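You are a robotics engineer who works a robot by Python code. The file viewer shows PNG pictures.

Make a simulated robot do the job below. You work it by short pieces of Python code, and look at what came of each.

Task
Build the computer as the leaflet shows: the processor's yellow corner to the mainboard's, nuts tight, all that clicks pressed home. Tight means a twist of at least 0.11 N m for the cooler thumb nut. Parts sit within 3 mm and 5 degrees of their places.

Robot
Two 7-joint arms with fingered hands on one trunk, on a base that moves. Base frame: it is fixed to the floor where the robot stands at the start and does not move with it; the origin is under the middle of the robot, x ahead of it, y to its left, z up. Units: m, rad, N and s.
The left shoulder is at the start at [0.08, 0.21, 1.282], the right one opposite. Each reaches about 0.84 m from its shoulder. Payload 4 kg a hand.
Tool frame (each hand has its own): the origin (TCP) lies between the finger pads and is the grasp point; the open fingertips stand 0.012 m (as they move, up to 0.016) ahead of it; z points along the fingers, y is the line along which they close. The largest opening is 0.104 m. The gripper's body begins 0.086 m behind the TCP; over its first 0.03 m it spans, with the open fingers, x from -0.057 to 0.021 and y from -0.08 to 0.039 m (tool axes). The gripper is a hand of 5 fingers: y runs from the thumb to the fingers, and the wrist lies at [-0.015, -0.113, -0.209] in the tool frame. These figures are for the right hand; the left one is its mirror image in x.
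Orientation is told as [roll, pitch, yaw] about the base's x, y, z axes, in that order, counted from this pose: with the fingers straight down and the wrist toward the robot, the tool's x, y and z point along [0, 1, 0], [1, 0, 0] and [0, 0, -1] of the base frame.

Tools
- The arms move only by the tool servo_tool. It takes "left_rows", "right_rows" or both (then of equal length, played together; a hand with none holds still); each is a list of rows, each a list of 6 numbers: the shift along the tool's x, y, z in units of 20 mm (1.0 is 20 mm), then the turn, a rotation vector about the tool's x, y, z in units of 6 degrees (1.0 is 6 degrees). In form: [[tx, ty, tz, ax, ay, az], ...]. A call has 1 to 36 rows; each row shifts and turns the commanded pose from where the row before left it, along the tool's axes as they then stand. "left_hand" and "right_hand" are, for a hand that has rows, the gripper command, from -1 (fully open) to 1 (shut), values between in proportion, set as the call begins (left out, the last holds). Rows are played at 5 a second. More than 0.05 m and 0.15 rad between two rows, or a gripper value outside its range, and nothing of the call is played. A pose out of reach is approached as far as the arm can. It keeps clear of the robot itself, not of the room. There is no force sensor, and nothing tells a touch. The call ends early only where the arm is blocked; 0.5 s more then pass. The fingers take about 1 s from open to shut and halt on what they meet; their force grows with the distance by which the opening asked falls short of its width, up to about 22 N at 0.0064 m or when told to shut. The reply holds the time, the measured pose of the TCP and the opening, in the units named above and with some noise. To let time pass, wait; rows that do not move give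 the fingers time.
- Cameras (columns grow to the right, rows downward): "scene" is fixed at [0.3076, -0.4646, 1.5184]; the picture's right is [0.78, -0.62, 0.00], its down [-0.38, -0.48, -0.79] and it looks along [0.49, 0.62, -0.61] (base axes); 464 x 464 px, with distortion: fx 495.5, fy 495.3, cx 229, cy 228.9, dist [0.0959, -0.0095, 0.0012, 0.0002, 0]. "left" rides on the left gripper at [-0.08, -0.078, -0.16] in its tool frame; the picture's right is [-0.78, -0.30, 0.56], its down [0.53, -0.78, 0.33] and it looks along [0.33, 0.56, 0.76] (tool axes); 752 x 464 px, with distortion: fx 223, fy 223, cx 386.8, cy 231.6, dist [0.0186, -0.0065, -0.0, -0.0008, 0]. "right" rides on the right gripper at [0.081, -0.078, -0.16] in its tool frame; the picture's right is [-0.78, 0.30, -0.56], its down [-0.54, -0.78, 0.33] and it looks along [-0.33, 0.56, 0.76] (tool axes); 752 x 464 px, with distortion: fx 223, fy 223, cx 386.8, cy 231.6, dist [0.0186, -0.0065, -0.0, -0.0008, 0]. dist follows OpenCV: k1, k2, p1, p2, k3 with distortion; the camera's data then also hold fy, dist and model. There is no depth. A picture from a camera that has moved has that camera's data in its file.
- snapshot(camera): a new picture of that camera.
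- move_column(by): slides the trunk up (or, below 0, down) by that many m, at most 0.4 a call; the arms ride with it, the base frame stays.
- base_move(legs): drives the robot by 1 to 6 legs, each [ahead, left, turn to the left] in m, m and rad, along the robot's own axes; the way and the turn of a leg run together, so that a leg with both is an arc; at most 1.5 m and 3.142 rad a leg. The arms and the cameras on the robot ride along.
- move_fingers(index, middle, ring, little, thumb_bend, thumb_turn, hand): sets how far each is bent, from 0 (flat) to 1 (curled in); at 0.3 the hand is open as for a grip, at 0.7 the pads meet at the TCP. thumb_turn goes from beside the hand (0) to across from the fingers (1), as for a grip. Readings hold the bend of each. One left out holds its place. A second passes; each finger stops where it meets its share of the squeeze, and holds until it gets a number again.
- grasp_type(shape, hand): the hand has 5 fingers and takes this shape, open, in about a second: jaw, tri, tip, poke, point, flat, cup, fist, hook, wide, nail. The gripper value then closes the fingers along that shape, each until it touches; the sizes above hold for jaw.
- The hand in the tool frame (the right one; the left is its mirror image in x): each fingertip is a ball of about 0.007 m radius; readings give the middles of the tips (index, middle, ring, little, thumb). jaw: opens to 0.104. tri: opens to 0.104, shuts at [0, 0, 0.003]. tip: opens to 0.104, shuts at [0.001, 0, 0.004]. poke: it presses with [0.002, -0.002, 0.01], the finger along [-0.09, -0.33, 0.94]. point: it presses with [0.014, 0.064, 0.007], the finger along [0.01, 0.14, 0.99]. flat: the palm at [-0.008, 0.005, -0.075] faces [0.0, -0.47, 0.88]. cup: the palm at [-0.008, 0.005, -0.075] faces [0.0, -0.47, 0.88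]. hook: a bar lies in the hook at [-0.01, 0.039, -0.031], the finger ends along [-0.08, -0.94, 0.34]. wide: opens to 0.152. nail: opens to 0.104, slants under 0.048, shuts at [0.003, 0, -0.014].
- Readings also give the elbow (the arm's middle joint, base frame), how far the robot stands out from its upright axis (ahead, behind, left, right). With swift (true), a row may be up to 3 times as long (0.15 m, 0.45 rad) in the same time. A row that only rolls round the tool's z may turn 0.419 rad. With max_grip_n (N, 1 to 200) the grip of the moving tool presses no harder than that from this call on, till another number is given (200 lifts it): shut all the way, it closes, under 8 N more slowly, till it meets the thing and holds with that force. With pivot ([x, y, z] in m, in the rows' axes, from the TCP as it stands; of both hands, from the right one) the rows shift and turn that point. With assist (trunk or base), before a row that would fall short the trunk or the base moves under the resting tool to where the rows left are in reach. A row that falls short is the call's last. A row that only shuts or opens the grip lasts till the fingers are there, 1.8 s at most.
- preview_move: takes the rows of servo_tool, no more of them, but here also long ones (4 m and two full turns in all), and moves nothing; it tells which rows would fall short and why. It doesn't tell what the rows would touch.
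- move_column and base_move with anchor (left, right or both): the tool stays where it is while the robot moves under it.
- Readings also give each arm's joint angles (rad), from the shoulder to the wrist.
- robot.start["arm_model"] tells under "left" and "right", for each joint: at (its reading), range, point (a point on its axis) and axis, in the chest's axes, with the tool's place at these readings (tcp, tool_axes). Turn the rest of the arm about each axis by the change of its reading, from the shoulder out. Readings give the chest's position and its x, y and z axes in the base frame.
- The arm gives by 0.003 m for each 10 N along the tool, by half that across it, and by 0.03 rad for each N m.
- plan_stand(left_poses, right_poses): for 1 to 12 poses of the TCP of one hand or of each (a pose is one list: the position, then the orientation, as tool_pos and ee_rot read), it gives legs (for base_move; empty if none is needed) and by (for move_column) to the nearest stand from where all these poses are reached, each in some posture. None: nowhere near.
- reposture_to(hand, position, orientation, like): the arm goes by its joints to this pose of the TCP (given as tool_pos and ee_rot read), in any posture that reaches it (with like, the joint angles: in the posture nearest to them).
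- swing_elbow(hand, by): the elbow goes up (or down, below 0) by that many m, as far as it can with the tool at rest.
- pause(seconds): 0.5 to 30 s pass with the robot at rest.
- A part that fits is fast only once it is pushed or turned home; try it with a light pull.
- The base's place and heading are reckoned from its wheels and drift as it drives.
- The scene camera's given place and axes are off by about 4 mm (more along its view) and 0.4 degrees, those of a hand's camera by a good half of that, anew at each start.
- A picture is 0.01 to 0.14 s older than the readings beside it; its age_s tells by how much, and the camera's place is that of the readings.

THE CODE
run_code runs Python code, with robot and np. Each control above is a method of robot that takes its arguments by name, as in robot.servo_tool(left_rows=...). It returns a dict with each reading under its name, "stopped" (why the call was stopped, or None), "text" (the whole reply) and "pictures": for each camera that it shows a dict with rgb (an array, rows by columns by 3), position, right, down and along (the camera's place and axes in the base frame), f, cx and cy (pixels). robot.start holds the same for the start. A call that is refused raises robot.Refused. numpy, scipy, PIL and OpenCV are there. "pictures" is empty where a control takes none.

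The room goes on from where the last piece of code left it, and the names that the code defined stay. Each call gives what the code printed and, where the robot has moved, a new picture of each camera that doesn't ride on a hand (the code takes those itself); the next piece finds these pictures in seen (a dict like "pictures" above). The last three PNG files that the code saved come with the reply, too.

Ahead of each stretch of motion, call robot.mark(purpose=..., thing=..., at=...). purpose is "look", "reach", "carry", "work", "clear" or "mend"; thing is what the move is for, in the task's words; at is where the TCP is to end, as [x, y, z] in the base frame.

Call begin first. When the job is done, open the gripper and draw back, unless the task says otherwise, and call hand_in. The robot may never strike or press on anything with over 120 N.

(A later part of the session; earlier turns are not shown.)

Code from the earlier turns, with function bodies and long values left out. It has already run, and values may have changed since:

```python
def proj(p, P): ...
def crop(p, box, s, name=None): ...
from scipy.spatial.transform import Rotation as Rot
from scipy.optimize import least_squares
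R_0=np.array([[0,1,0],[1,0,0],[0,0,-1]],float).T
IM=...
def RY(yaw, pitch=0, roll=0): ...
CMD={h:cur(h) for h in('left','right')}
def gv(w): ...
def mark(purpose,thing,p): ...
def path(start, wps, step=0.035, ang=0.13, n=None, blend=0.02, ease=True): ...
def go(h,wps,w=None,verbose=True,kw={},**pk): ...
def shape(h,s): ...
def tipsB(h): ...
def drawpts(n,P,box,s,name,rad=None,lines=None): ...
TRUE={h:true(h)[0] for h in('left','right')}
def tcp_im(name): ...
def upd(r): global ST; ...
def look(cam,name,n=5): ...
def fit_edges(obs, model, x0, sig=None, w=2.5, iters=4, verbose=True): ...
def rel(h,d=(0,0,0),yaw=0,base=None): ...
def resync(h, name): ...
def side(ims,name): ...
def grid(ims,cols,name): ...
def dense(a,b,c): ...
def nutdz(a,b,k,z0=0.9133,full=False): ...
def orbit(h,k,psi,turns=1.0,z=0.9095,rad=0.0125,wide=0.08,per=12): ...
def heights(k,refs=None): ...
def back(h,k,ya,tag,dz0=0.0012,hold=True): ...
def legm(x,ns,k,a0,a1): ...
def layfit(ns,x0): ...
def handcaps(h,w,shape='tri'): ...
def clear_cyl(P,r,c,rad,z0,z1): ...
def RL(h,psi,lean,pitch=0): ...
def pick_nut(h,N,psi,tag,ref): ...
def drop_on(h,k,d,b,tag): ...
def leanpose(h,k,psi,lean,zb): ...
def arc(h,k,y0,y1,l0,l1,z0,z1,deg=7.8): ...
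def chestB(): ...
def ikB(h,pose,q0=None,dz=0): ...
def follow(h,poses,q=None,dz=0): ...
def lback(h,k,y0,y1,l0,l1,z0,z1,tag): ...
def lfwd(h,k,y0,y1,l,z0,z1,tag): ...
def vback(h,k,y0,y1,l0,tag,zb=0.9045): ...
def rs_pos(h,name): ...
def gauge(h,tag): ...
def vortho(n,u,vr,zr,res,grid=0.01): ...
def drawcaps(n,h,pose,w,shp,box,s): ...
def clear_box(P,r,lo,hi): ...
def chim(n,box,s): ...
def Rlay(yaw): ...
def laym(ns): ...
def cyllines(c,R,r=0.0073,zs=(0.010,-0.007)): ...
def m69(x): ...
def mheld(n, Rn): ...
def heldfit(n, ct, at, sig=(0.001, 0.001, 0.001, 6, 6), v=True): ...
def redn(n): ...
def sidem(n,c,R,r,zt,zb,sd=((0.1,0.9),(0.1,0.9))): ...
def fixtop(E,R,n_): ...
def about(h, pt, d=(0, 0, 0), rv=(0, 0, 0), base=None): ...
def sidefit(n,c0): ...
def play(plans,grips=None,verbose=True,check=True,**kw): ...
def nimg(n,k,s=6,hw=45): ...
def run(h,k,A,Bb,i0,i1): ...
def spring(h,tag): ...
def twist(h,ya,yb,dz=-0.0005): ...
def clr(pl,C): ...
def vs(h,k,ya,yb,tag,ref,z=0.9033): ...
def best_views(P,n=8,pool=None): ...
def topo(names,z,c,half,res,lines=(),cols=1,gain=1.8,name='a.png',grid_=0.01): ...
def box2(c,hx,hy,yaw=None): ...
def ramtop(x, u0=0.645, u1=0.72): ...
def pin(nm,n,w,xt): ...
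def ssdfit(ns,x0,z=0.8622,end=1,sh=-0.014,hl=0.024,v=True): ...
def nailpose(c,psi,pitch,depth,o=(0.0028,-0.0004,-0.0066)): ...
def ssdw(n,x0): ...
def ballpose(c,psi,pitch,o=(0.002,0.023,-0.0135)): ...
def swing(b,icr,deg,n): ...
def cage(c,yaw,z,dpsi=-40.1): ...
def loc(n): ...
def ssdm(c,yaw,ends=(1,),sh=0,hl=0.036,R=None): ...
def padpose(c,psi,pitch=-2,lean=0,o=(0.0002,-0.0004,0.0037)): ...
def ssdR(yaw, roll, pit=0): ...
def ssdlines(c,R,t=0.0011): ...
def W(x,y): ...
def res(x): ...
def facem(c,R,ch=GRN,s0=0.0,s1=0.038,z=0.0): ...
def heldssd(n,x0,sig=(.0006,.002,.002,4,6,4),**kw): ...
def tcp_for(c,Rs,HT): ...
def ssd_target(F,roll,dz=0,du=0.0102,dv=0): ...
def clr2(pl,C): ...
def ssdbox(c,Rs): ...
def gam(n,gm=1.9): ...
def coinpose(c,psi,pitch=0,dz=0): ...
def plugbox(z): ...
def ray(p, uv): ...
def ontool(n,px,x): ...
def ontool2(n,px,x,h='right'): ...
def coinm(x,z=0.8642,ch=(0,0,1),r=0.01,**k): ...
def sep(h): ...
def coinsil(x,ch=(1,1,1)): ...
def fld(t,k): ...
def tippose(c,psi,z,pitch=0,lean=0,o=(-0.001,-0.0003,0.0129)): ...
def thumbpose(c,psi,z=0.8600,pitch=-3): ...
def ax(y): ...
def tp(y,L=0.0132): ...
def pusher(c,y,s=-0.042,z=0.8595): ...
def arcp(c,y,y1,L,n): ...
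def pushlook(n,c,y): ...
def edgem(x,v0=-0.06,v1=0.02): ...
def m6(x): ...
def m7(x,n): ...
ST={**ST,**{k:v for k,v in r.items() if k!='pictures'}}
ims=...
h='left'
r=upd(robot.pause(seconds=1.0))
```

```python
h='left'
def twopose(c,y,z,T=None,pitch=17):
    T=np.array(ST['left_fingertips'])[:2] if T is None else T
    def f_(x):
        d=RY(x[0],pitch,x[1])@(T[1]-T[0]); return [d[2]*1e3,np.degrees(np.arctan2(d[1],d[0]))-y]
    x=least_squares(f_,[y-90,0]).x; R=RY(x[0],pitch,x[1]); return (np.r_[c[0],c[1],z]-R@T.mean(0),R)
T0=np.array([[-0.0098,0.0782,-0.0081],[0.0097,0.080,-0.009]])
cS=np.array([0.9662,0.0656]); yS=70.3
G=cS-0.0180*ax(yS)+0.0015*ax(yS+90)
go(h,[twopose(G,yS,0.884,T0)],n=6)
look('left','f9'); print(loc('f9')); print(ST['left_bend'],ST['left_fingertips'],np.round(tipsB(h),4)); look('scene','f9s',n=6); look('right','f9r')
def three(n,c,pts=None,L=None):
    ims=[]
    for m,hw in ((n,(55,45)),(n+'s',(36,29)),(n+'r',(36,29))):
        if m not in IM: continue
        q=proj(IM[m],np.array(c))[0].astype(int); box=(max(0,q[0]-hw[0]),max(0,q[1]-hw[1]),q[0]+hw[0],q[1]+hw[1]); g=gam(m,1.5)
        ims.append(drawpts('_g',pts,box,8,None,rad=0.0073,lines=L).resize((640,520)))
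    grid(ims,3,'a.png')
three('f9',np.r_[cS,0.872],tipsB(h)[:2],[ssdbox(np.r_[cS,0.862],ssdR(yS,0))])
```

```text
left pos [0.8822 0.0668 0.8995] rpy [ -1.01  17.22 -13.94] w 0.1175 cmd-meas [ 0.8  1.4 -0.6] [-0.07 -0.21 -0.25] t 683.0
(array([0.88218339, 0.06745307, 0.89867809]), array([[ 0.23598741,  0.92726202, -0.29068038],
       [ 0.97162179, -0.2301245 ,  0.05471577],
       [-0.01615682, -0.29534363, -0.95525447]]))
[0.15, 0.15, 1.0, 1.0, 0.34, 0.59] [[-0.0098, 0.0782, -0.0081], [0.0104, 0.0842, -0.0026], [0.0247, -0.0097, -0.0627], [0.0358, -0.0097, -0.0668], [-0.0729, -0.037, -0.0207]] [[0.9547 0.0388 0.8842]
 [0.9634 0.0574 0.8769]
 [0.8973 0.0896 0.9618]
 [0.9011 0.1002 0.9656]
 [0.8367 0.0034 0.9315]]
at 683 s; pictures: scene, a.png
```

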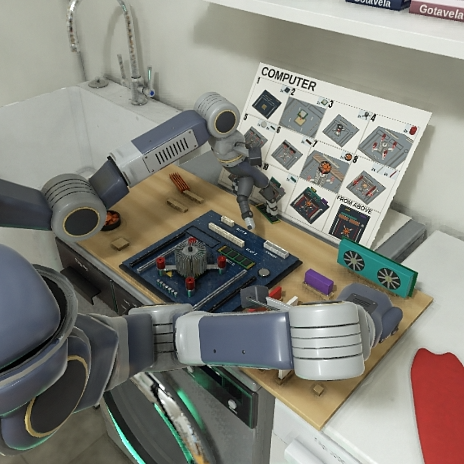

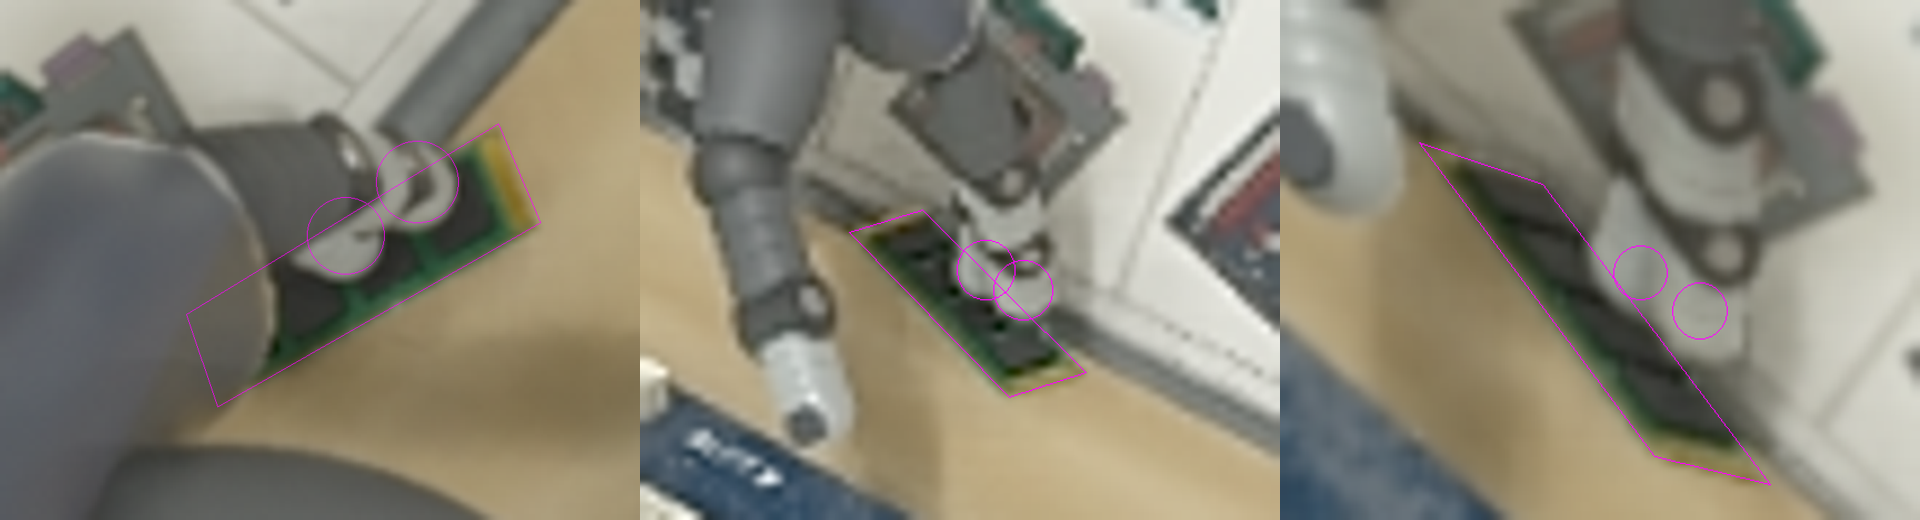

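```python
h='left'
T_=np.array(ST['left_fingertips'])
for pit in (17,24):
  for c,y in ((G,70.3),((0.945,0.09),89),((0.955,0.25),89),((0.959,0.378),90)):
    P=twopose(c,y,0.8715,pitch=pit); e=Rot.from_matrix(P[1]@R_0.T).as_euler('xyz',degrees=True)
    W_=P[0]+T_@P[1].T
    print(pit,np.round(P[0],4),np.round(e,1),'thumb',np.round(W_[4],3),'cam',np.round(P[0]+P[1]@[-0.08,-0.078,-0.16],3),follow(h,path(CMD[h],[P])))
```

```text
17 [0.8798 0.0548 0.8903] [20.3 17.  -3. ] thumb [ 0.839 -0.019  0.896] cam [ 0.834 -0.073  1.03 ] ('.....', array([-0.36,  1.26, -0.3 ,  0.49, -0.12, -1.51,  0.27]), array([0.5732, 0.1467, 1.0522]))
17 [0.8684 0.07   0.8903] [20.3 17.  15.7] thumb [ 0.853 -0.013  0.896] cam [ 0.866 -0.066  1.03 ] ('.......', array([-0.37,  1.3 , -0.28,  0.39, -0.19, -1.6 ,  0.56]), array([0.5764, 0.1423, 1.0645]))
17 [0.8784 0.23   0.8903] [20.3 17.  15.7] thumb [0.863 0.147 0.896] cam [0.876 0.094 1.03 ] ('.......', array([-0.05,  1.12, -0.26,  0.74, -0.19, -1.64,  0.27]), array([0.5719, 0.2311, 1.0158]))
17 [0.8828 0.3567 0.8903] [20.3 17.  16.7] thumb [0.869 0.274 0.896] cam [0.883 0.221 1.03 ] ('...........', array([ 0.16,  1.13, -0.22,  0.73, -0.17, -1.56,  0.07]), array([0.5682, 0.2874, 1.0165]))
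24 [0.8826 0.0538 0.8999] [22.6 24.  -2.1] thumb [ 0.842 -0.02   0.907] cam [ 0.854 -0.08   1.039] ('.....X', array([-0.42,  1.49, -0.3 ,  0.05, -0.09, -1.42,  0.23]), array([0.5834, 0.1239, 1.1186]))
24 [0.8714 0.07   0.8999] [22.6 24.  16.6] thumb [ 0.857 -0.013  0.907] cam [ 0.887 -0.066  1.039] ('.....XX', array([-0.4 ,  1.49, -0.28,  0.05, -0.13, -1.53,  0.51]), array([0.586 , 0.1301, 1.1187]))
24 [0.8814 0.23   0.8999] [22.6 24.  16.6] thumb [0.867 0.147 0.907] cam [0.897 0.094 1.039] ('.......', array([-0.08,  1.29, -0.26,  0.46, -0.15, -1.64,  0.24]), array([0.592 , 0.2223, 1.0606]))
24 [0.8858 0.3567 0.8999] [22.6 24.  17.6] thumb [0.873 0.274 0.907] cam [0.904 0.221 1.039] ('...........', array([ 0.13,  1.3 , -0.24,  0.44, -0.14, -1.56,  0.05]), array([0.5903, 0.2823, 1.0629]))
at 683 s; pictures: none, as the robot has not moved
```

```python
h='left'
r=upd(robot.move_fingers(thumb_bend=0.95,thumb_turn=0.65,hand='left')); print(ST['left_bend'],ST['left_fingertips'])
rs_pos(h,'f9')
P=twopose(G,yS,0.8775,pitch=16); print('thumb',np.round(P[0]+P[1]@np.array(ST['left_fingertips'])[4],4))
if (P[0]+P[1]@np.array(ST['left_fingertips'])[4])[2]>0.905:
    go(h,[P],n=5)
look('left','f10'); print(loc('f10')); print(ST['left_bend'],ST['left_fingertips'],np.round(tipsB(h),4)); look('scene','f10s',n=6); look('right','f10r')
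three('f10',np.r_[cS-[0.015,0.01],0.878],tipsB(h)[[0,1,4]],[ssdbox(np.r_[cS,0.862],ssdR(yS,0))])
```

```text
[0.15, 0.15, 1.0, 1.0, 0.94, 0.83] [[-0.0098, 0.0782, -0.0081], [0.0104, 0.0842, -0.0026], [0.0247, -0.0097, -0.0627], [0.0358, -0.0097, -0.0668], [-0.0321, 0.0302, -0.028]]
resync [-0.8 -0.8 -0.3]
thumb [0.9106 0.0135 0.9014]
(array([0.88203184, 0.06735302, 0.8987267 ]), array([[ 0.23680903,  0.92704259, -0.29071209],
       [ 0.971429  , -0.23077162,  0.05540892],
       [-0.01572168, -0.29552749, -0.95520486]]))
[0.15, 0.15, 1.0, 1.0, 0.94, 0.83] [[-0.0098, 0.0782, -0.0081], [0.0104, 0.0842, -0.0026], [0.0247, -0.0097, -0.0627], [0.0358, -0.0097, -0.0668], [-0.0321, 0.0302, -0.028]] [[0.9545 0.0386 0.8843]
 [0.9633 0.0572 0.8769]
 [0.8972 0.0895 0.9619]
 [0.901  0.1    0.9656]
 [0.9106 0.027  0.9179]]
at 684 s; pictures: scene, a.png
```

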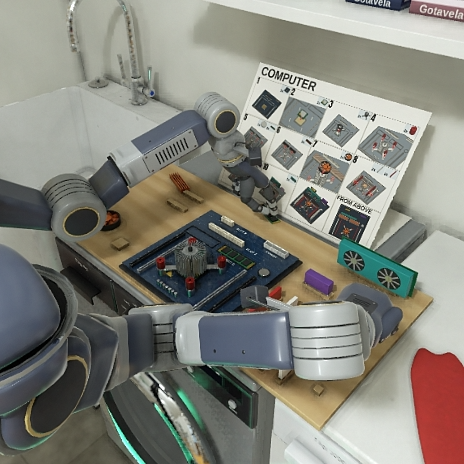

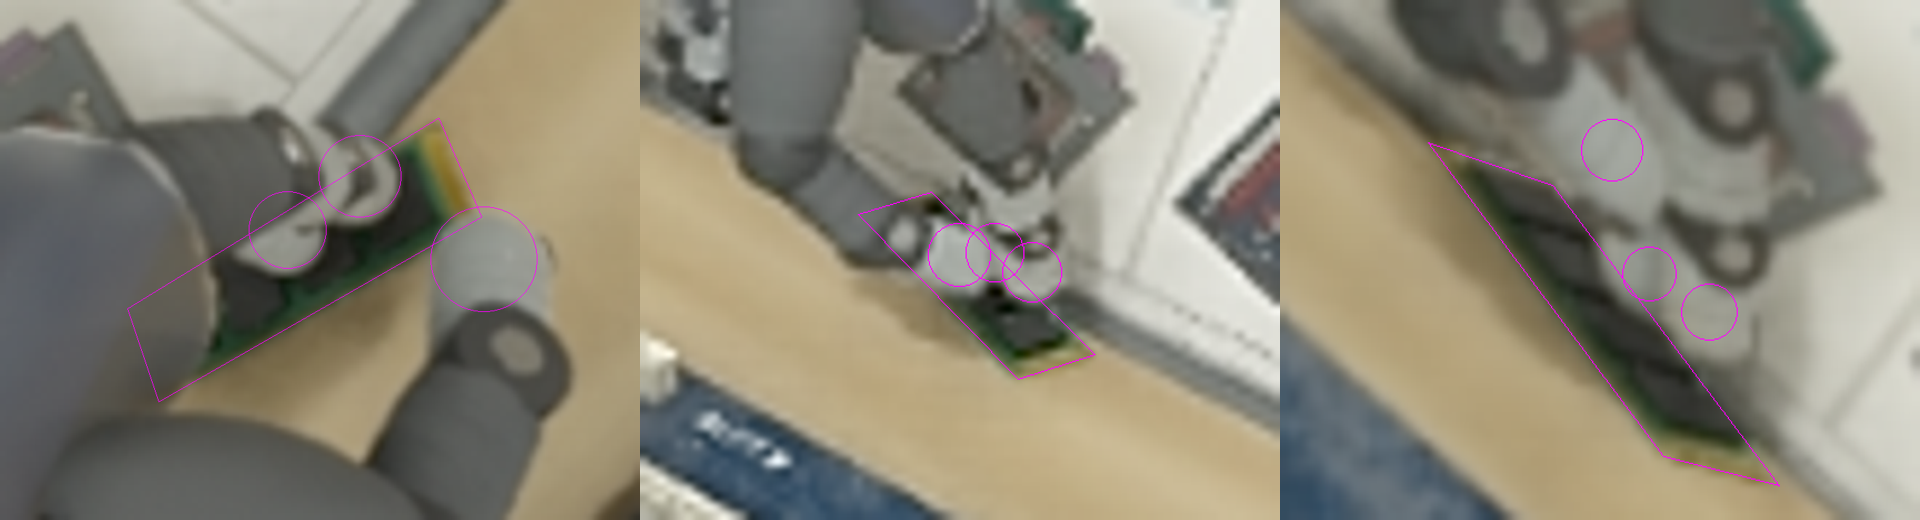

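```python
h='left'
q=proj(IM['f10'],np.r_[cS-[0.015,0.01],0.878])[0].astype(int); px=(q[0]-55+517/640*110,q[1]-45+350/520*90)
q=proj(IM['f10s'],np.r_[cS-[0.015,0.01],0.878])[0].astype(int); ps=(q[0]-36+(903-640)/640*72,q[1]-29+236/520*58)
def tri2(a,pa,b,pb):
    A=np.zeros((3,3)); B_=np.zeros(3)
    for n,px_ in((a,pa),(b,pb)):
        d=ray(IM[n],px_)[0]; M=np.eye(3)-np.outer(d,d); A+=M; B_+=M@IM[n]['position']
    return np.linalg.solve(A,B_)
X=tri2('f10',px,'f10s',ps); p,R=tcp_im('f10'); IP=R.T@(X-p)+[0.008,0,0]; print('IP in tool',IP)
P=twopose(G,yS,0.8715,pitch=16); print('IP at press',P[0]+P[1]@IP)
assert (P[0]+P[1]@IP)[2]>0.888
go(h,[twopose(G,yS,0.8785,pitch=16)],n=5,verbose=False)
play({h:[twopose(G,yS,z,pitch=16) for z in (0.876,0.874,0.8722)]})
look('left','f11'); print(loc('f11')); print(ST['left_bend'],ST['left_fingertips'],np.round(tipsB(h),4)); look('scene','f11s',n=6); look('right','f11r')
three('f11',np.r_[cS-[0.005,0.005],0.872],None,[ssdbox(np.r_[cS,0.862],ssdR(yS,0))])
```

```text
IP in tool [-0.02666785  0.00990842 -0.03507256]
IP at press [0.89356006 0.01708601 0.90916523]
left pos [0.8798 0.0557 0.8898] rpy [20.01 15.91 -2.76] w 0.0373 cmd-meas [-0.3 -0.8 -0.1] [-0.06  0.1  -0.27] t 686.8
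(array([0.87918654, 0.0551738 , 0.88991209]), array([[ 0.13982236,  0.96050553, -0.24058021],
       [ 0.93374129, -0.04704778,  0.35484322],
       [ 0.32951011, -0.27425469, -0.903442  ]]))
[0.15, 0.15, 1.0, 1.0, 0.95, 0.92] [[-0.0098, 0.0782, -0.0081], [0.0104, 0.0842, -0.0026], [0.0247, -0.0097, -0.0627], [0.0358, -0.0097, -0.0668], [-0.0197, 0.0304, -0.0254]] [[0.9555 0.04   0.8724]
 [0.9627 0.0606 0.8724]
 [0.889  0.057  0.9572]
 [0.8915 0.0659 0.9646]
 [0.9123 0.0269 0.8979]]
at 687 s; pictures: scene, a.png
```

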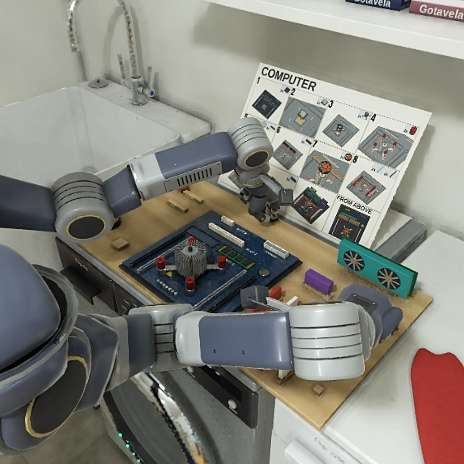

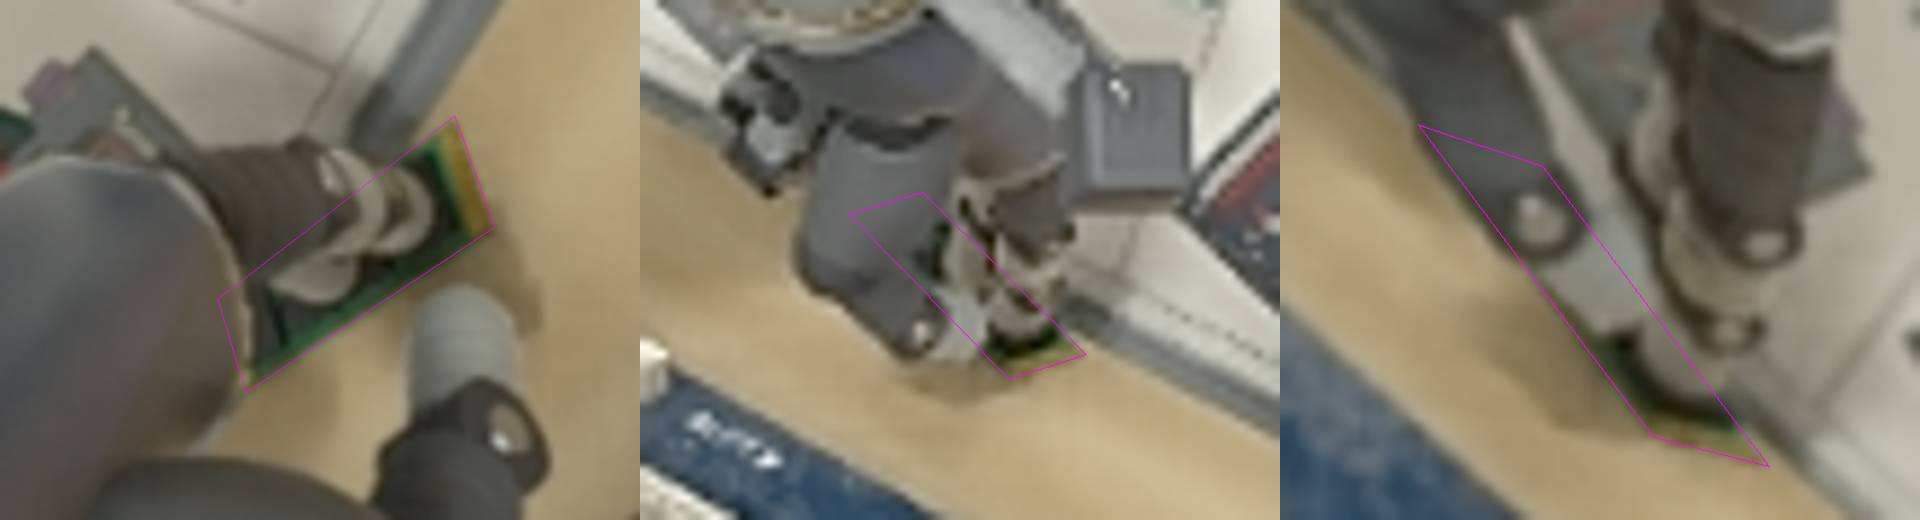

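```python
h='left'
T2_=np.array(ST['left_fingertips'])[:2].copy()
def dp_(c,y,z=0.8702): return twopose(c,y,z,T2_,pitch=16)
G0=np.array([0.9597,0.0498])
pp=[dp_(G0,yS)]+path(dp_(G0,yS),[dp_((0.951,0.062),76),dp_((0.947,0.095),88)],n=6,blend=0.01)
play({h:pp})
def dragfit(n,c,y):
    look('left',n); p=loc(n)[0]; T=tipsB('left')[:2]; print(np.round(p,4),np.array(ST['left_fingertips'])[:2].tolist(),np.round(T,4).tolist())
    def m(x):
        R=ssdR(x[2],0); c=np.array([x[0],x[1],0.862]); ex,ey=R[:,0],R[:,1]
        return [(c+ey*0.011-ex*0.032,c+ey*0.011+ex*0.030,(-1,0,0),ey),(c-ex*0.0397-ey*0.009,c-ex*0.0397+ey*0.009,(0,0,-1),-ex)]
    x=fit_edges([n],m,[c[0],c[1],y],(.004,.004,6),w=4,iters=7)
    print('pads in SSD frame',np.round((T-np.r_[x[:2],0.861])@ssdR(x[2],0)*1e3,1).tolist())
    topo([n],0.862,(c[0]-0.003,c[1]-0.005),(0.035,0.06),0.00013,lines=[ssdbox(np.r_[x[:2],0.862],ssdR(x[2],0))],gain=1.4)
    return x
xS=dragfit('f12',np.array([0.947,0.095])+0.017*ax(88)-0.0015*ax(178),88)
```

```text
left pos [0.8701 0.0758 0.8881] rpy [19.92 15.65 14.84] w 0.0374 cmd-meas [-0.4  0.6 -0.4] [-0.07  0.34 -0.19] t 688.7
[0.8703 0.0763 0.8878] [[-0.0098, 0.0782, -0.0081], [0.0117, 0.0882, -0.0056]] [[0.9471, 0.0838, 0.8711], [0.9523, 0.107, 0.8732]]
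fit [ 0.9519  0.1078 70.8349] sd [1.000e-04 1.000e-04 2.643e-01] n 26 rms 0.0939
pads in SSD frame [[-24.2, -3.4, 10.1], [-0.6, -0.7, 12.2]]
at 689 s; pictures: scene, a.png
```

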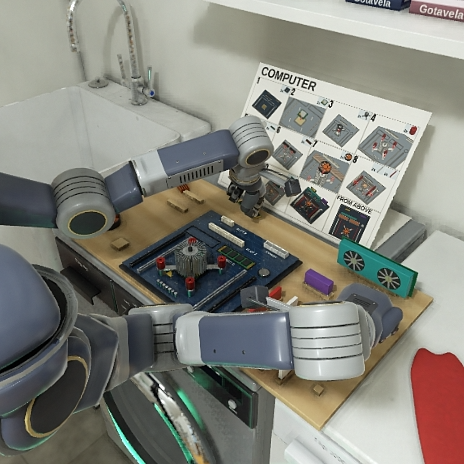

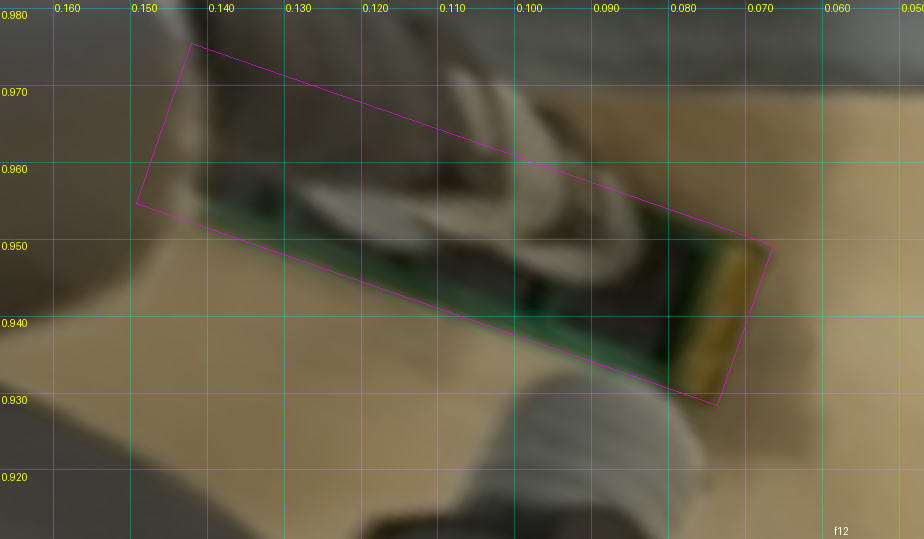

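```python
h='left'
mark('work','SSD',(0.89,0.36,0.888))
M=np.array([0.0104,0.0842,-0.0026]); p0,R0_=CMD[h]; m0=p0+R0_@M
Rr=Rot.from_rotvec(np.radians(6.5)*np.r_[ax(-2),0]).as_matrix()@R0_
print('index drop',((Rr-R0_)@(T2_[0]-M))[2])
def mp(m,dy,R=Rr): Q=Rot.from_euler('z',dy,degrees=True).as_matrix()@R; return (np.array(m)-Q@M,Q)
m0=m0+[0,0,0.0004]
pp=[mp(m0+[0,0.003,0],0)]+path(mp(m0+[0,0.003,0],0),[mp([0.950,0.195,m0[2]],18)],n=7)
print(follow(h,pp))
play({h:pp})
xS=dragfit('f13',np.array([0.9525,0.195]),82)
```

```text
index drop -0.00246536224245148
('.....XXX', array([-0.33,  1.44, -0.32,  0.05, -0.25, -1.54,  0.77]), array([0.5908, 0.1508, 1.1054]))
Traceback (most recent call last):
  File "code234", line 10, in <module>
    play({h:pp})
    ~~~~^^^^^^^^
  File "code117", line 8, in play
    if 'fall short' in t: raise RuntimeError(t[:700])
                          ^^^^^^^^^^^^^^^^^^^^^^^^^^^
RuntimeError: left hand would fall short: row 7 (row 7: joint 4 at its end (1 is at the shoulder); short by 0.006 m and 0.035 rad; no clear posture reaches the last pose from here; it does with the base 0.1 m ahead and 0.0 to the left; it does with the tool turned by [-0.035, -0.262, -0.035] rad about the base axes; with assist the robot looks for a place from which the rows are in reach)
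left fingertips at the last pose, as now bent (base frame): [[0.922, 0.307, 0.869], [0.916, 0.329, 0.872], [0.865, 0.264, 0.953], [0.861, 0.271, 0.961], [0.901, 0.265, 0.891]]
at 689 s; pictures: scene
```

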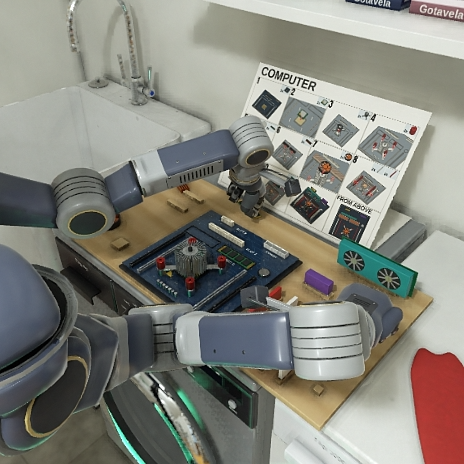

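```python
h='left'
def mp2(m,dy,dr,dpit):
    Q=Rot.from_rotvec(np.radians(dr)*np.r_[ax(-2),0]).as_matrix()@R0_
    Q=Rot.from_rotvec(np.radians(dpit)*np.r_[ax(88),0]).as_matrix()@Q
    Q=Rot.from_euler('z',dy,degrees=True).as_matrix()@Q; return (np.array(m)-Q@M,Q)
z=m0[2]
pp=path(CMD[h],[mp2([m0[0],m0[1]+0.014,z],-9,0,-3)],n=2)+[mp2([m0[0],m0[1]+0.020,z],-9,6.5,-3)]
pp+=path(pp[-1],[mp2([0.950,0.222,z],9,6.5,-3)],n=7)
print(follow(h,pp), 'thumb',pp[-1][0]+pp[-1][1]@np.array(ST['left_fingertips'])[4])
play({h:pp})
xS=dragfit('f13',np.array([0.9525,0.222]),82)
```

```text
('..........', array([-0.2 ,  1.16, -0.32,  0.6 , -0.3 , -1.65,  0.56]), array([0.5736, 0.1933, 1.0268])) thumb [0.91925127 0.16676007 0.88858209]
left pos [0.877  0.1803 0.8811] rpy [25.47 11.27 25.17] w 0.0426 cmd-meas [ 0.5 -1.4 -0.8] [-0.03 -0.1  -0.05] t 691.4
[0.8769 0.1803 0.8808] [[-0.0102, 0.0868, -0.0139], [0.0105, 0.0841, -0.0023]] [[0.962, 0.2034, 0.8721], [0.9492, 0.2236, 0.8711]]
fit [ 0.9537  0.2193 73.7909] sd [2.000e-04 4.000e-04 4.358e-01] n 14 rms 0.3325
pads in SSD frame [[-12.9, -12.3, 11.1], [2.9, 5.5, 10.1]]
at 691 s; pictures: scene, a.png
```

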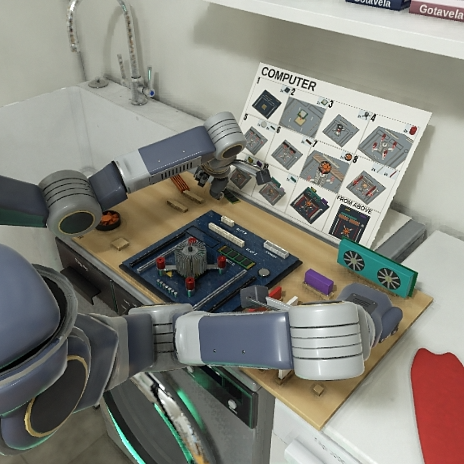

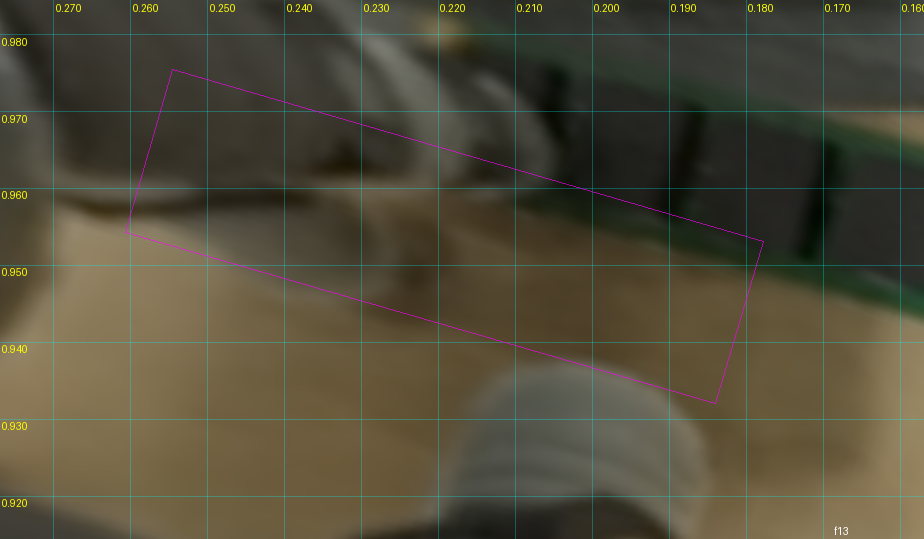

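```python
h='left'
def mfull(x,s0=-0.036,s1=0.010,far=True):
    R=ssdR(x[2],0); c=np.array([x[0],x[1],0.862]); ex,ey=R[:,0],R[:,1]
    return [(c+ey*0.011+ex*s0,c+ey*0.011+ex*s1,(-1,0,0),ey),(c-ex*0.0397-ey*0.009,c-ex*0.0397+ey*0.009,(0,0,-1),-ex)]
xS=fit_edges(['f13'],mfull,[0.961,0.184,74],(.004,.004,6),w=4,iters=7)
print('pads in SSD frame',np.round((tipsB(h)[:2]-np.r_[xS[:2],0.861])@ssdR(xS[2],0)*1e3,1).tolist())
topo(['f13'],0.862,(0.965,0.20),(0.04,0.08),0.00013,lines=[ssdbox(np.r_[xS[:2],0.862],ssdR(xS[2],0))],gain=1.5)
```

```text
fit [ 0.9618  0.1834 74.1522] sd [1.000e-04 1.000e-04 3.147e-01] n 26 rms 0.1116
pads in SSD frame [[19.3, 5.3, 11.1], [35.2, 23.1, 10.1]]
at 691 s; pictures: a.png
```

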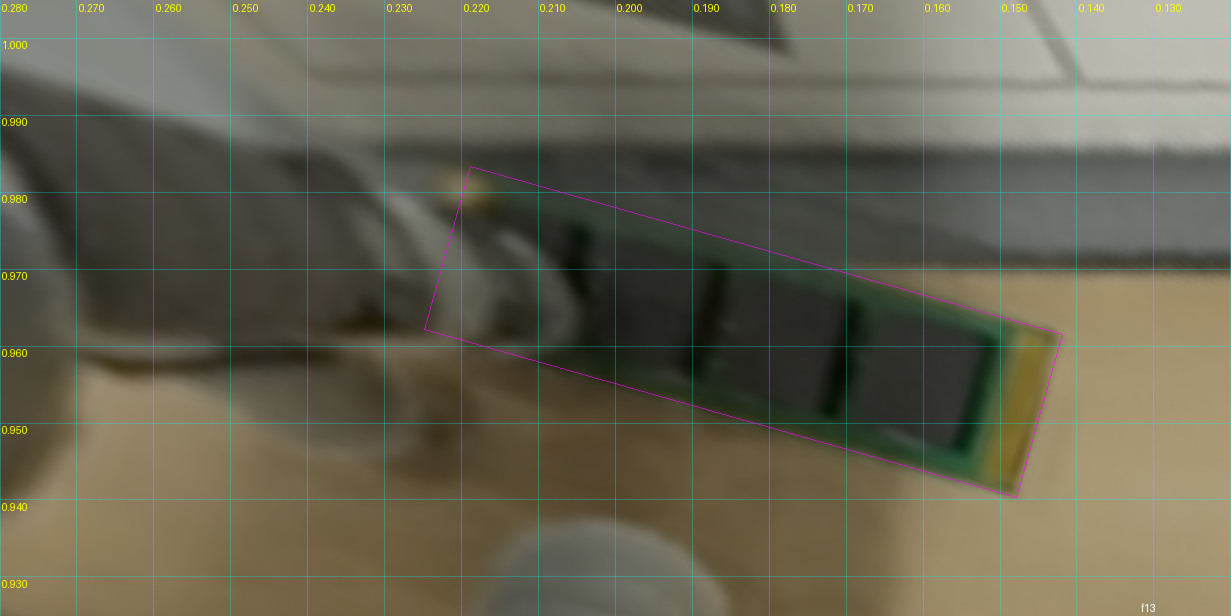

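```python
h='left'
M=np.array([0.0104,0.0842,-0.0026])
def midpose(c,z,psi=0,pitch=14,roll=-3): R=RY(psi,pitch,roll); return (np.r_[c[0],c[1],z]-R@M,R)
play({h:[rel(h,(-0.002,0,0.001)),rel(h,(-0.003,0,0.005)),rel(h,(-0.003,0,0.011))]},verbose=False)
go(h,[midpose((0.968,0.206),0.881)],n=4)
look('left','f14'); print(loc('f14')[0],ST['left_fingertips'],np.round(tipsB(h),4))
xS=fit_edges(['f14'],mfull,xS-[0.005,0,0],(.006,.004,6),w=5,iters=8)
topo(['f14'],0.862,(0.96,0.19),(0.04,0.07),0.00013,lines=[ssdbox(np.r_[xS[:2],0.862],ssdR(xS[2],0))],gain=1.5)
```

```text
Traceback (most recent call last):
  File "code237", line 5, in <module>
    go(h,[midpose((0.968,0.206),0.881)],n=4)
    ~~^^^^^^^^^^^^^^^^^^^^^^^^^^^^^^^^^^^^^^
  File "code13", line 61, in go
    return play({h:path(CMD[h],wps,**pk)},{h:None if w is None else gv(w)},verbose,**kw)
  File "code117", line 9, in play
    r=upd(robot.servo_tool(**args)); short='out of reach' in r['text']
          ~~~~~~~~~~~~~~~~^^^^^^^^
Refused: row 2 steps farther than a row can; nothing moved
at 692 s; pictures: scene
```

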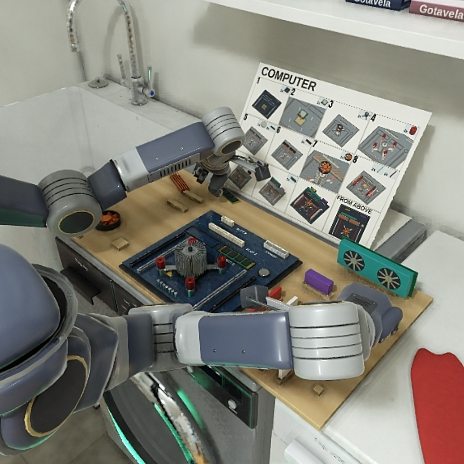

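```python
h='left'
look('left','f14'); print(loc('f14')[0],ST['left_fingertips'][:2],np.round(tipsB(h)[:2],4))
xS=fit_edges(['f14'],mfull,xS-[0.004,0,0],(.006,.004,6),w=5,iters=8)
def ptpath(start,wps,o,**k):
    s=(start[0]+start[1]@o,start[1]); return [(p-R@o,R) for p,R in path(s,[(p+R@o,R) for p,R in wps],**k)]
def far(x,s,L): return x[:2]+s*ax(x[2])-L*ax(x[2]+90)
b0=far(xS,0.027,0.0190); print('ball',b0)
if b0[0]<0.9855:
    play({h:ptpath(CMD[h],[midpose(b0,0.879)],M,ang=0.125)})
    look('left','f15'); print(loc('f15')[0],ST['left_fingertips'][:2],np.round(tipsB(h)[:2],4))
    xS=fit_edges(['f15'],mfull,xS,(.006,.004,6),w=3,iters=8); n='f15'
else: n='f14'
topo([n],0.862,(0.96,0.19),(0.04,0.07),0.00013,lines=[ssdbox(np.r_[xS[:2],0.862],ssdR(xS[2],0))],gain=1.5)
```

```text
[0.87364597 0.17995407 0.89129121] [[-0.0102, 0.0868, -0.0139], [0.0105, 0.0841, -0.0023]] [[0.959  0.2026 0.8827]
 [0.9463 0.2228 0.8817]]
fit [ 0.9616  0.1835 74.8177] sd [1.000e-04 1.000e-04 3.353e-01] n 26 rms 0.1398
ball [0.9870418  0.20456946]
at 692 s; pictures: a.png
```

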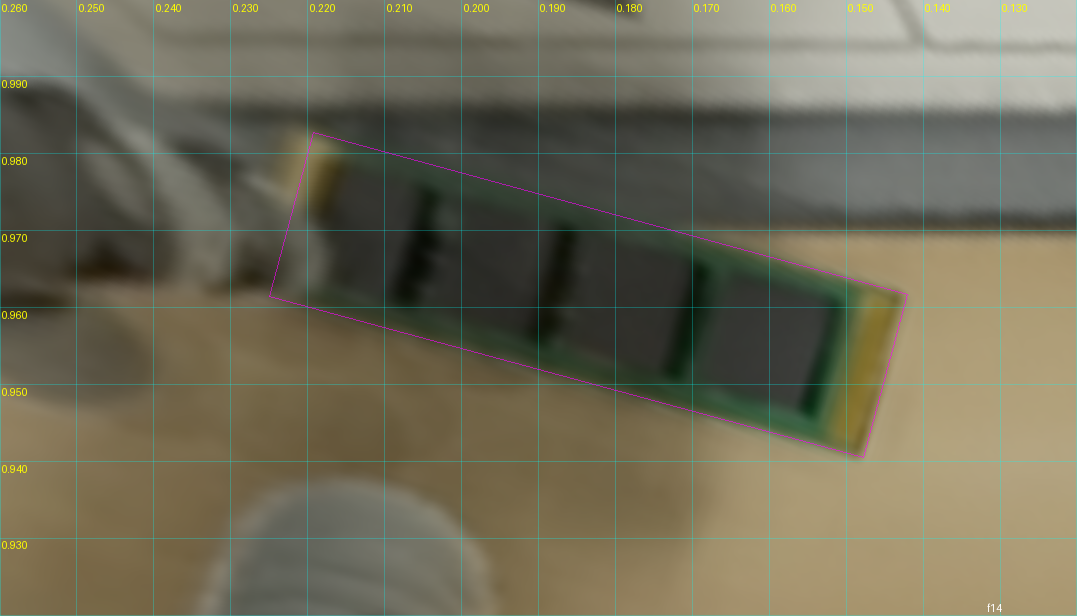

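```python
h='left'
print(ST['left_bend'])
cS=xS[:2].copy(); yS=xS[2]
b0=cS+0.001*ax(yS+90); d=np.array([-0.024,-0.012])
mark('work','SSD',midpose(b0+d,0.871,psi=-10,pitch=17)[0])
mpz=lambda c,z: midpose(c,z,psi=-10,pitch=17)
pp=ptpath(CMD[h],[mpz(b0,0.880)],M,ang=0.13)
pp+=[mpz(b0,z) for z in (0.876,0.8725,0.8708)]+[mpz(b0+d*t,0.8706-0.0012*t) for t in (0.15,0.45,0.8,1.0)]
play({h:pp})
look('left','f15'); print(loc('f15')[0],ST['left_fingertips'][:2],np.round(tipsB(h)[:2],4))
xS=fit_edges(['f15'],mfull,np.r_[cS+d*0.85,yS],(.006,.006,6),w=6,iters=8)
topo(['f15'],0.862,(0.945,0.175),(0.04,0.07),0.00013,lines=[ssdbox(np.r_[xS[:2],0.862],ssdR(xS[2],0))],gain=1.5)
```

```text
[0.08, 0.15, 1.0, 1.0, 0.95, 0.92]
left pos [0.8545 0.1762 0.8937] rpy [-2.53 16.5  -9.47] w 0.0426 cmd-meas [ 0.4 -0.7 -1.7] [-0.36  0.57 -0.39] t 695.9
[0.85474974 0.17611848 0.89358463] [[-0.0102, 0.0868, -0.0139], [0.0112, 0.0846, -0.0035]] [[0.9391 0.1524 0.8828]
 [0.9373 0.1739 0.8726]]
fit [ 0.9424  0.1736 75.3608] sd [1.000e-04 2.000e-04 3.754e-01] n 26 rms 0.166
at 696 s; pictures: scene, a.png
```

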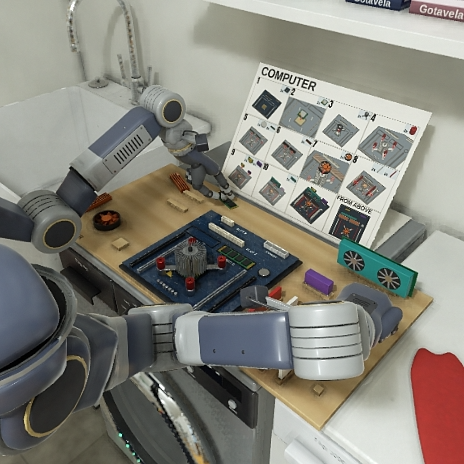

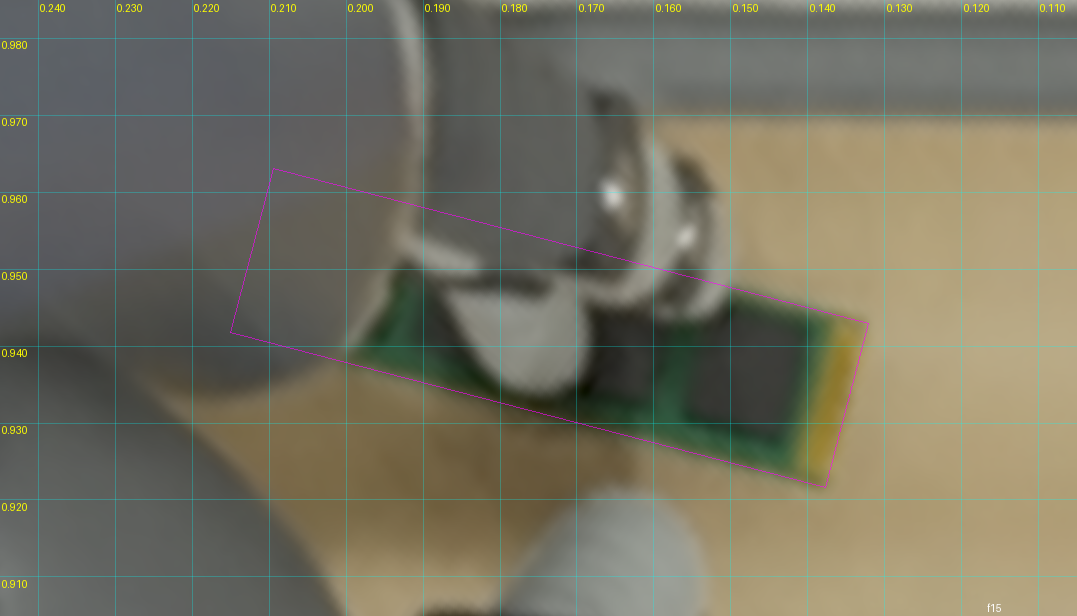

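```python
h='left'
ON=np.array([-0.002,-0.001,-0.0062])
def chippose(x,z,s=0.008,pitch=0,o=None,dpsi=0):
    R=RY(x[2]-90+dpsi,pitch); return (np.r_[x[:2]+s*ax(x[2]),z]-R@(ON if o is None else o),R)
mark('reach','SSD',chippose(xS,0.862)[0])
go(h,[rel(h,(0,0,0.012)),(np.array([0.905,0.186,0.915]),RY(-14,5))],n=5,blend=0.01)
shape(h,'nail')
play({h:[CMD[h]]*2+path(CMD[h],[chippose(xS,0.895),chippose(xS,0.8705)],n=6,blend=0.01)},{h:gv(0.0135)})
look('left','g0'); print(loc('g0')[0],ST['left_fingertips'],sep(h),ST['left_gripper_width'])
xS=fit_edges(['g0'],lambda x:ssdm((x[0],x[1],0.862),x[2],ends=(-1,),sh=-0.02,hl=0.017),xS,(.004,.004,6),w=3,iters=7)
def inssd(x): return np.round((tipsB('left')[[0,4]]-np.r_[x[:2],0.861])@ssdR(x[2],0)*1e3,1).tolist()
TRUE[h]=tcp_im('g0'); print(inssd(xS))
g=gam('g0',1.5); box=(330,220,450,340)
side([crop(g,box,7),drawpts('_g',tipsB(h)[[0,4]],box,7,None,rad=0.0073,lines=[ssdbox(np.r_[xS[:2],0.862],ssdR(xS[2],0))])],'a.png')
```

```text
left pos [0.9044 0.1868 0.9152] rpy [  0.07   5.07 -13.72] w 0.0426 cmd-meas [ 0.6 -0.8 -0.2] [-0.09 -0.05 -0.27] t 697.9
left nail [0.3, 0.92, 0.97, 0.97, 0.34, 0.97] [[0.0007, 0.058, 0.0019], [0.0098, -0.0048, -0.0456], [0.0252, -0.0084, -0.0583], [0.036, -0.0086, -0.0622], [-0.0009, -0.0559, 0.0028]] 0.0993
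left pos [0.9445 0.1842 0.8644] rpy [  0.22  -0.12 -14.22] w 0.0134 cmd-meas [ 1.3 -1.2 -0.1] [-0.18  0.17 -0.42] t 702.5
[0.94484046 0.18374166 0.86479137] [[-0.0025, 0.0141, -0.0134], [0.009, -0.004, -0.047], [0.025, -0.0065, -0.055], [0.0369, -0.0083, -0.0615], [-0.0016, -0.0141, -0.0156]] 28.3 0.0134
fit [ 0.9417  0.1738 75.465 ] sd [1.000e-04 1.000e-04 2.757e-01] n 49 rms 0.139
[[7.9, -14.6, 17.2], [8.7, 13.6, 19.3]]
at 703 s; pictures: scene, a.png
```

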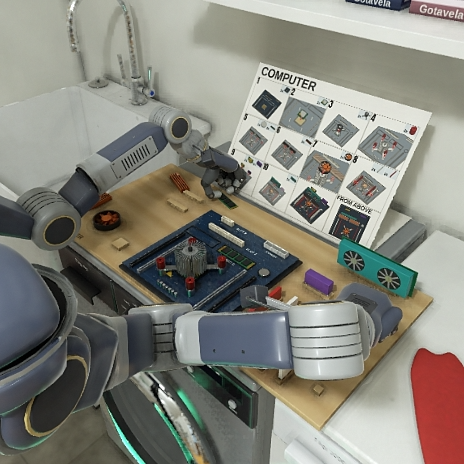

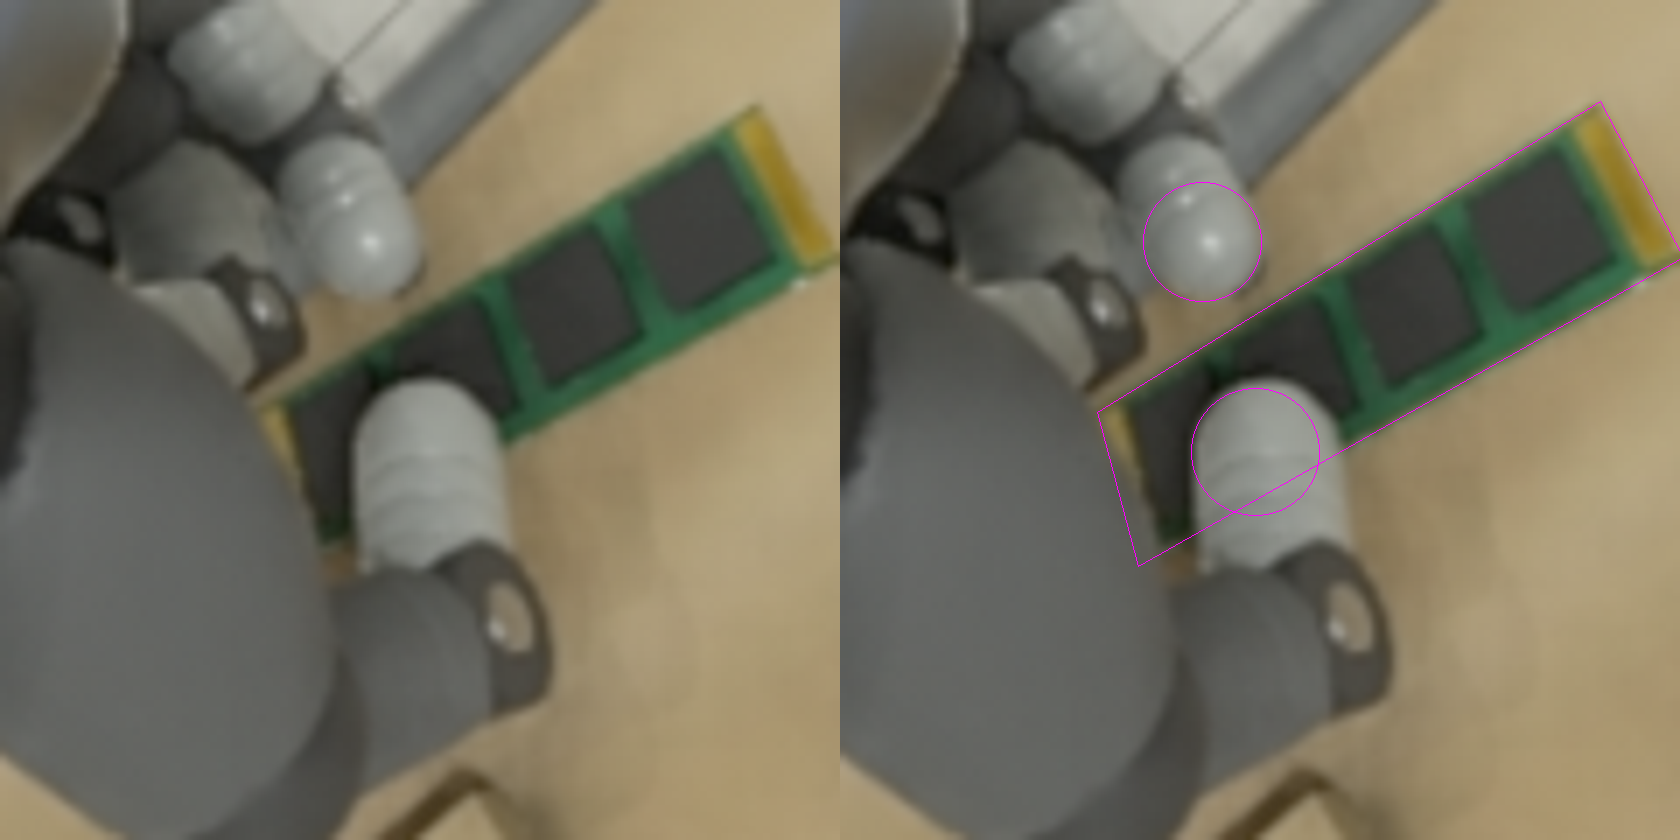

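```python
h='left'
resync(h,'g0')
T_=np.array(ST['left_fingertips'])[[0,4]]; ON=np.array([T_[:,0].mean(),T_[:,1].mean()+0.0003,-0.0056-0.0004])
P=chippose(xS,0.8620-0.0008,pitch=-1.5); print(P[0]-CMD[h][0])
play({h:[(P[0]+[0,0,0.004],P[1]),(P[0]+[0,0,0.0012],P[1]),P]})
look('left','g1'); TRUE[h]=loc('g1'); print(TRUE[h][0],np.array(ST['left_fingertips'])[[0,4]].tolist(),sep(h),ST['left_gripper_width'])
x1=fit_edges(['g1'],lambda x:ssdm((x[0],x[1],0.862),x[2],ends=(-1,),sh=-0.02,hl=0.017),xS,(.004,.004,6),w=3,iters=7); print(inssd(x1))
g=gam('g1',1.5); box=(345,235,425,315)
side([crop(g,box,11),drawpts('_g',tipsB(h)[[0,4]],box,11,None,rad=0.0073,lines=[ssdbox(np.r_[x1[:2],0.862],ssdR(x1[2],0))])],'a.png')
```

```text
resync [-1.   0.8  0.5] [ 0.17 -0.21  0.33]
[-0.00070792 -0.00021948 -0.00959717]
left pos [0.9439 0.1834 0.8557] rpy [  0.09  -1.34 -14.69] w 0.0131 cmd-meas [ 0.2  0.1 -0.5] [-0.13 -0.13  0.15] t 703.4
[0.94416623 0.18356079 0.85578324] [[-0.0031, 0.0137, -0.0139], [-0.0016, -0.0141, -0.0156]] 27.9 0.0131
fit [ 0.9415  0.1736 75.4533] sd [1.000e-04 1.000e-04 2.646e-01] n 50 rms 0.1213
[[7.2, -13.5, 9.0], [8.8, 14.4, 10.0]]
at 703 s; pictures: scene, a.png
```

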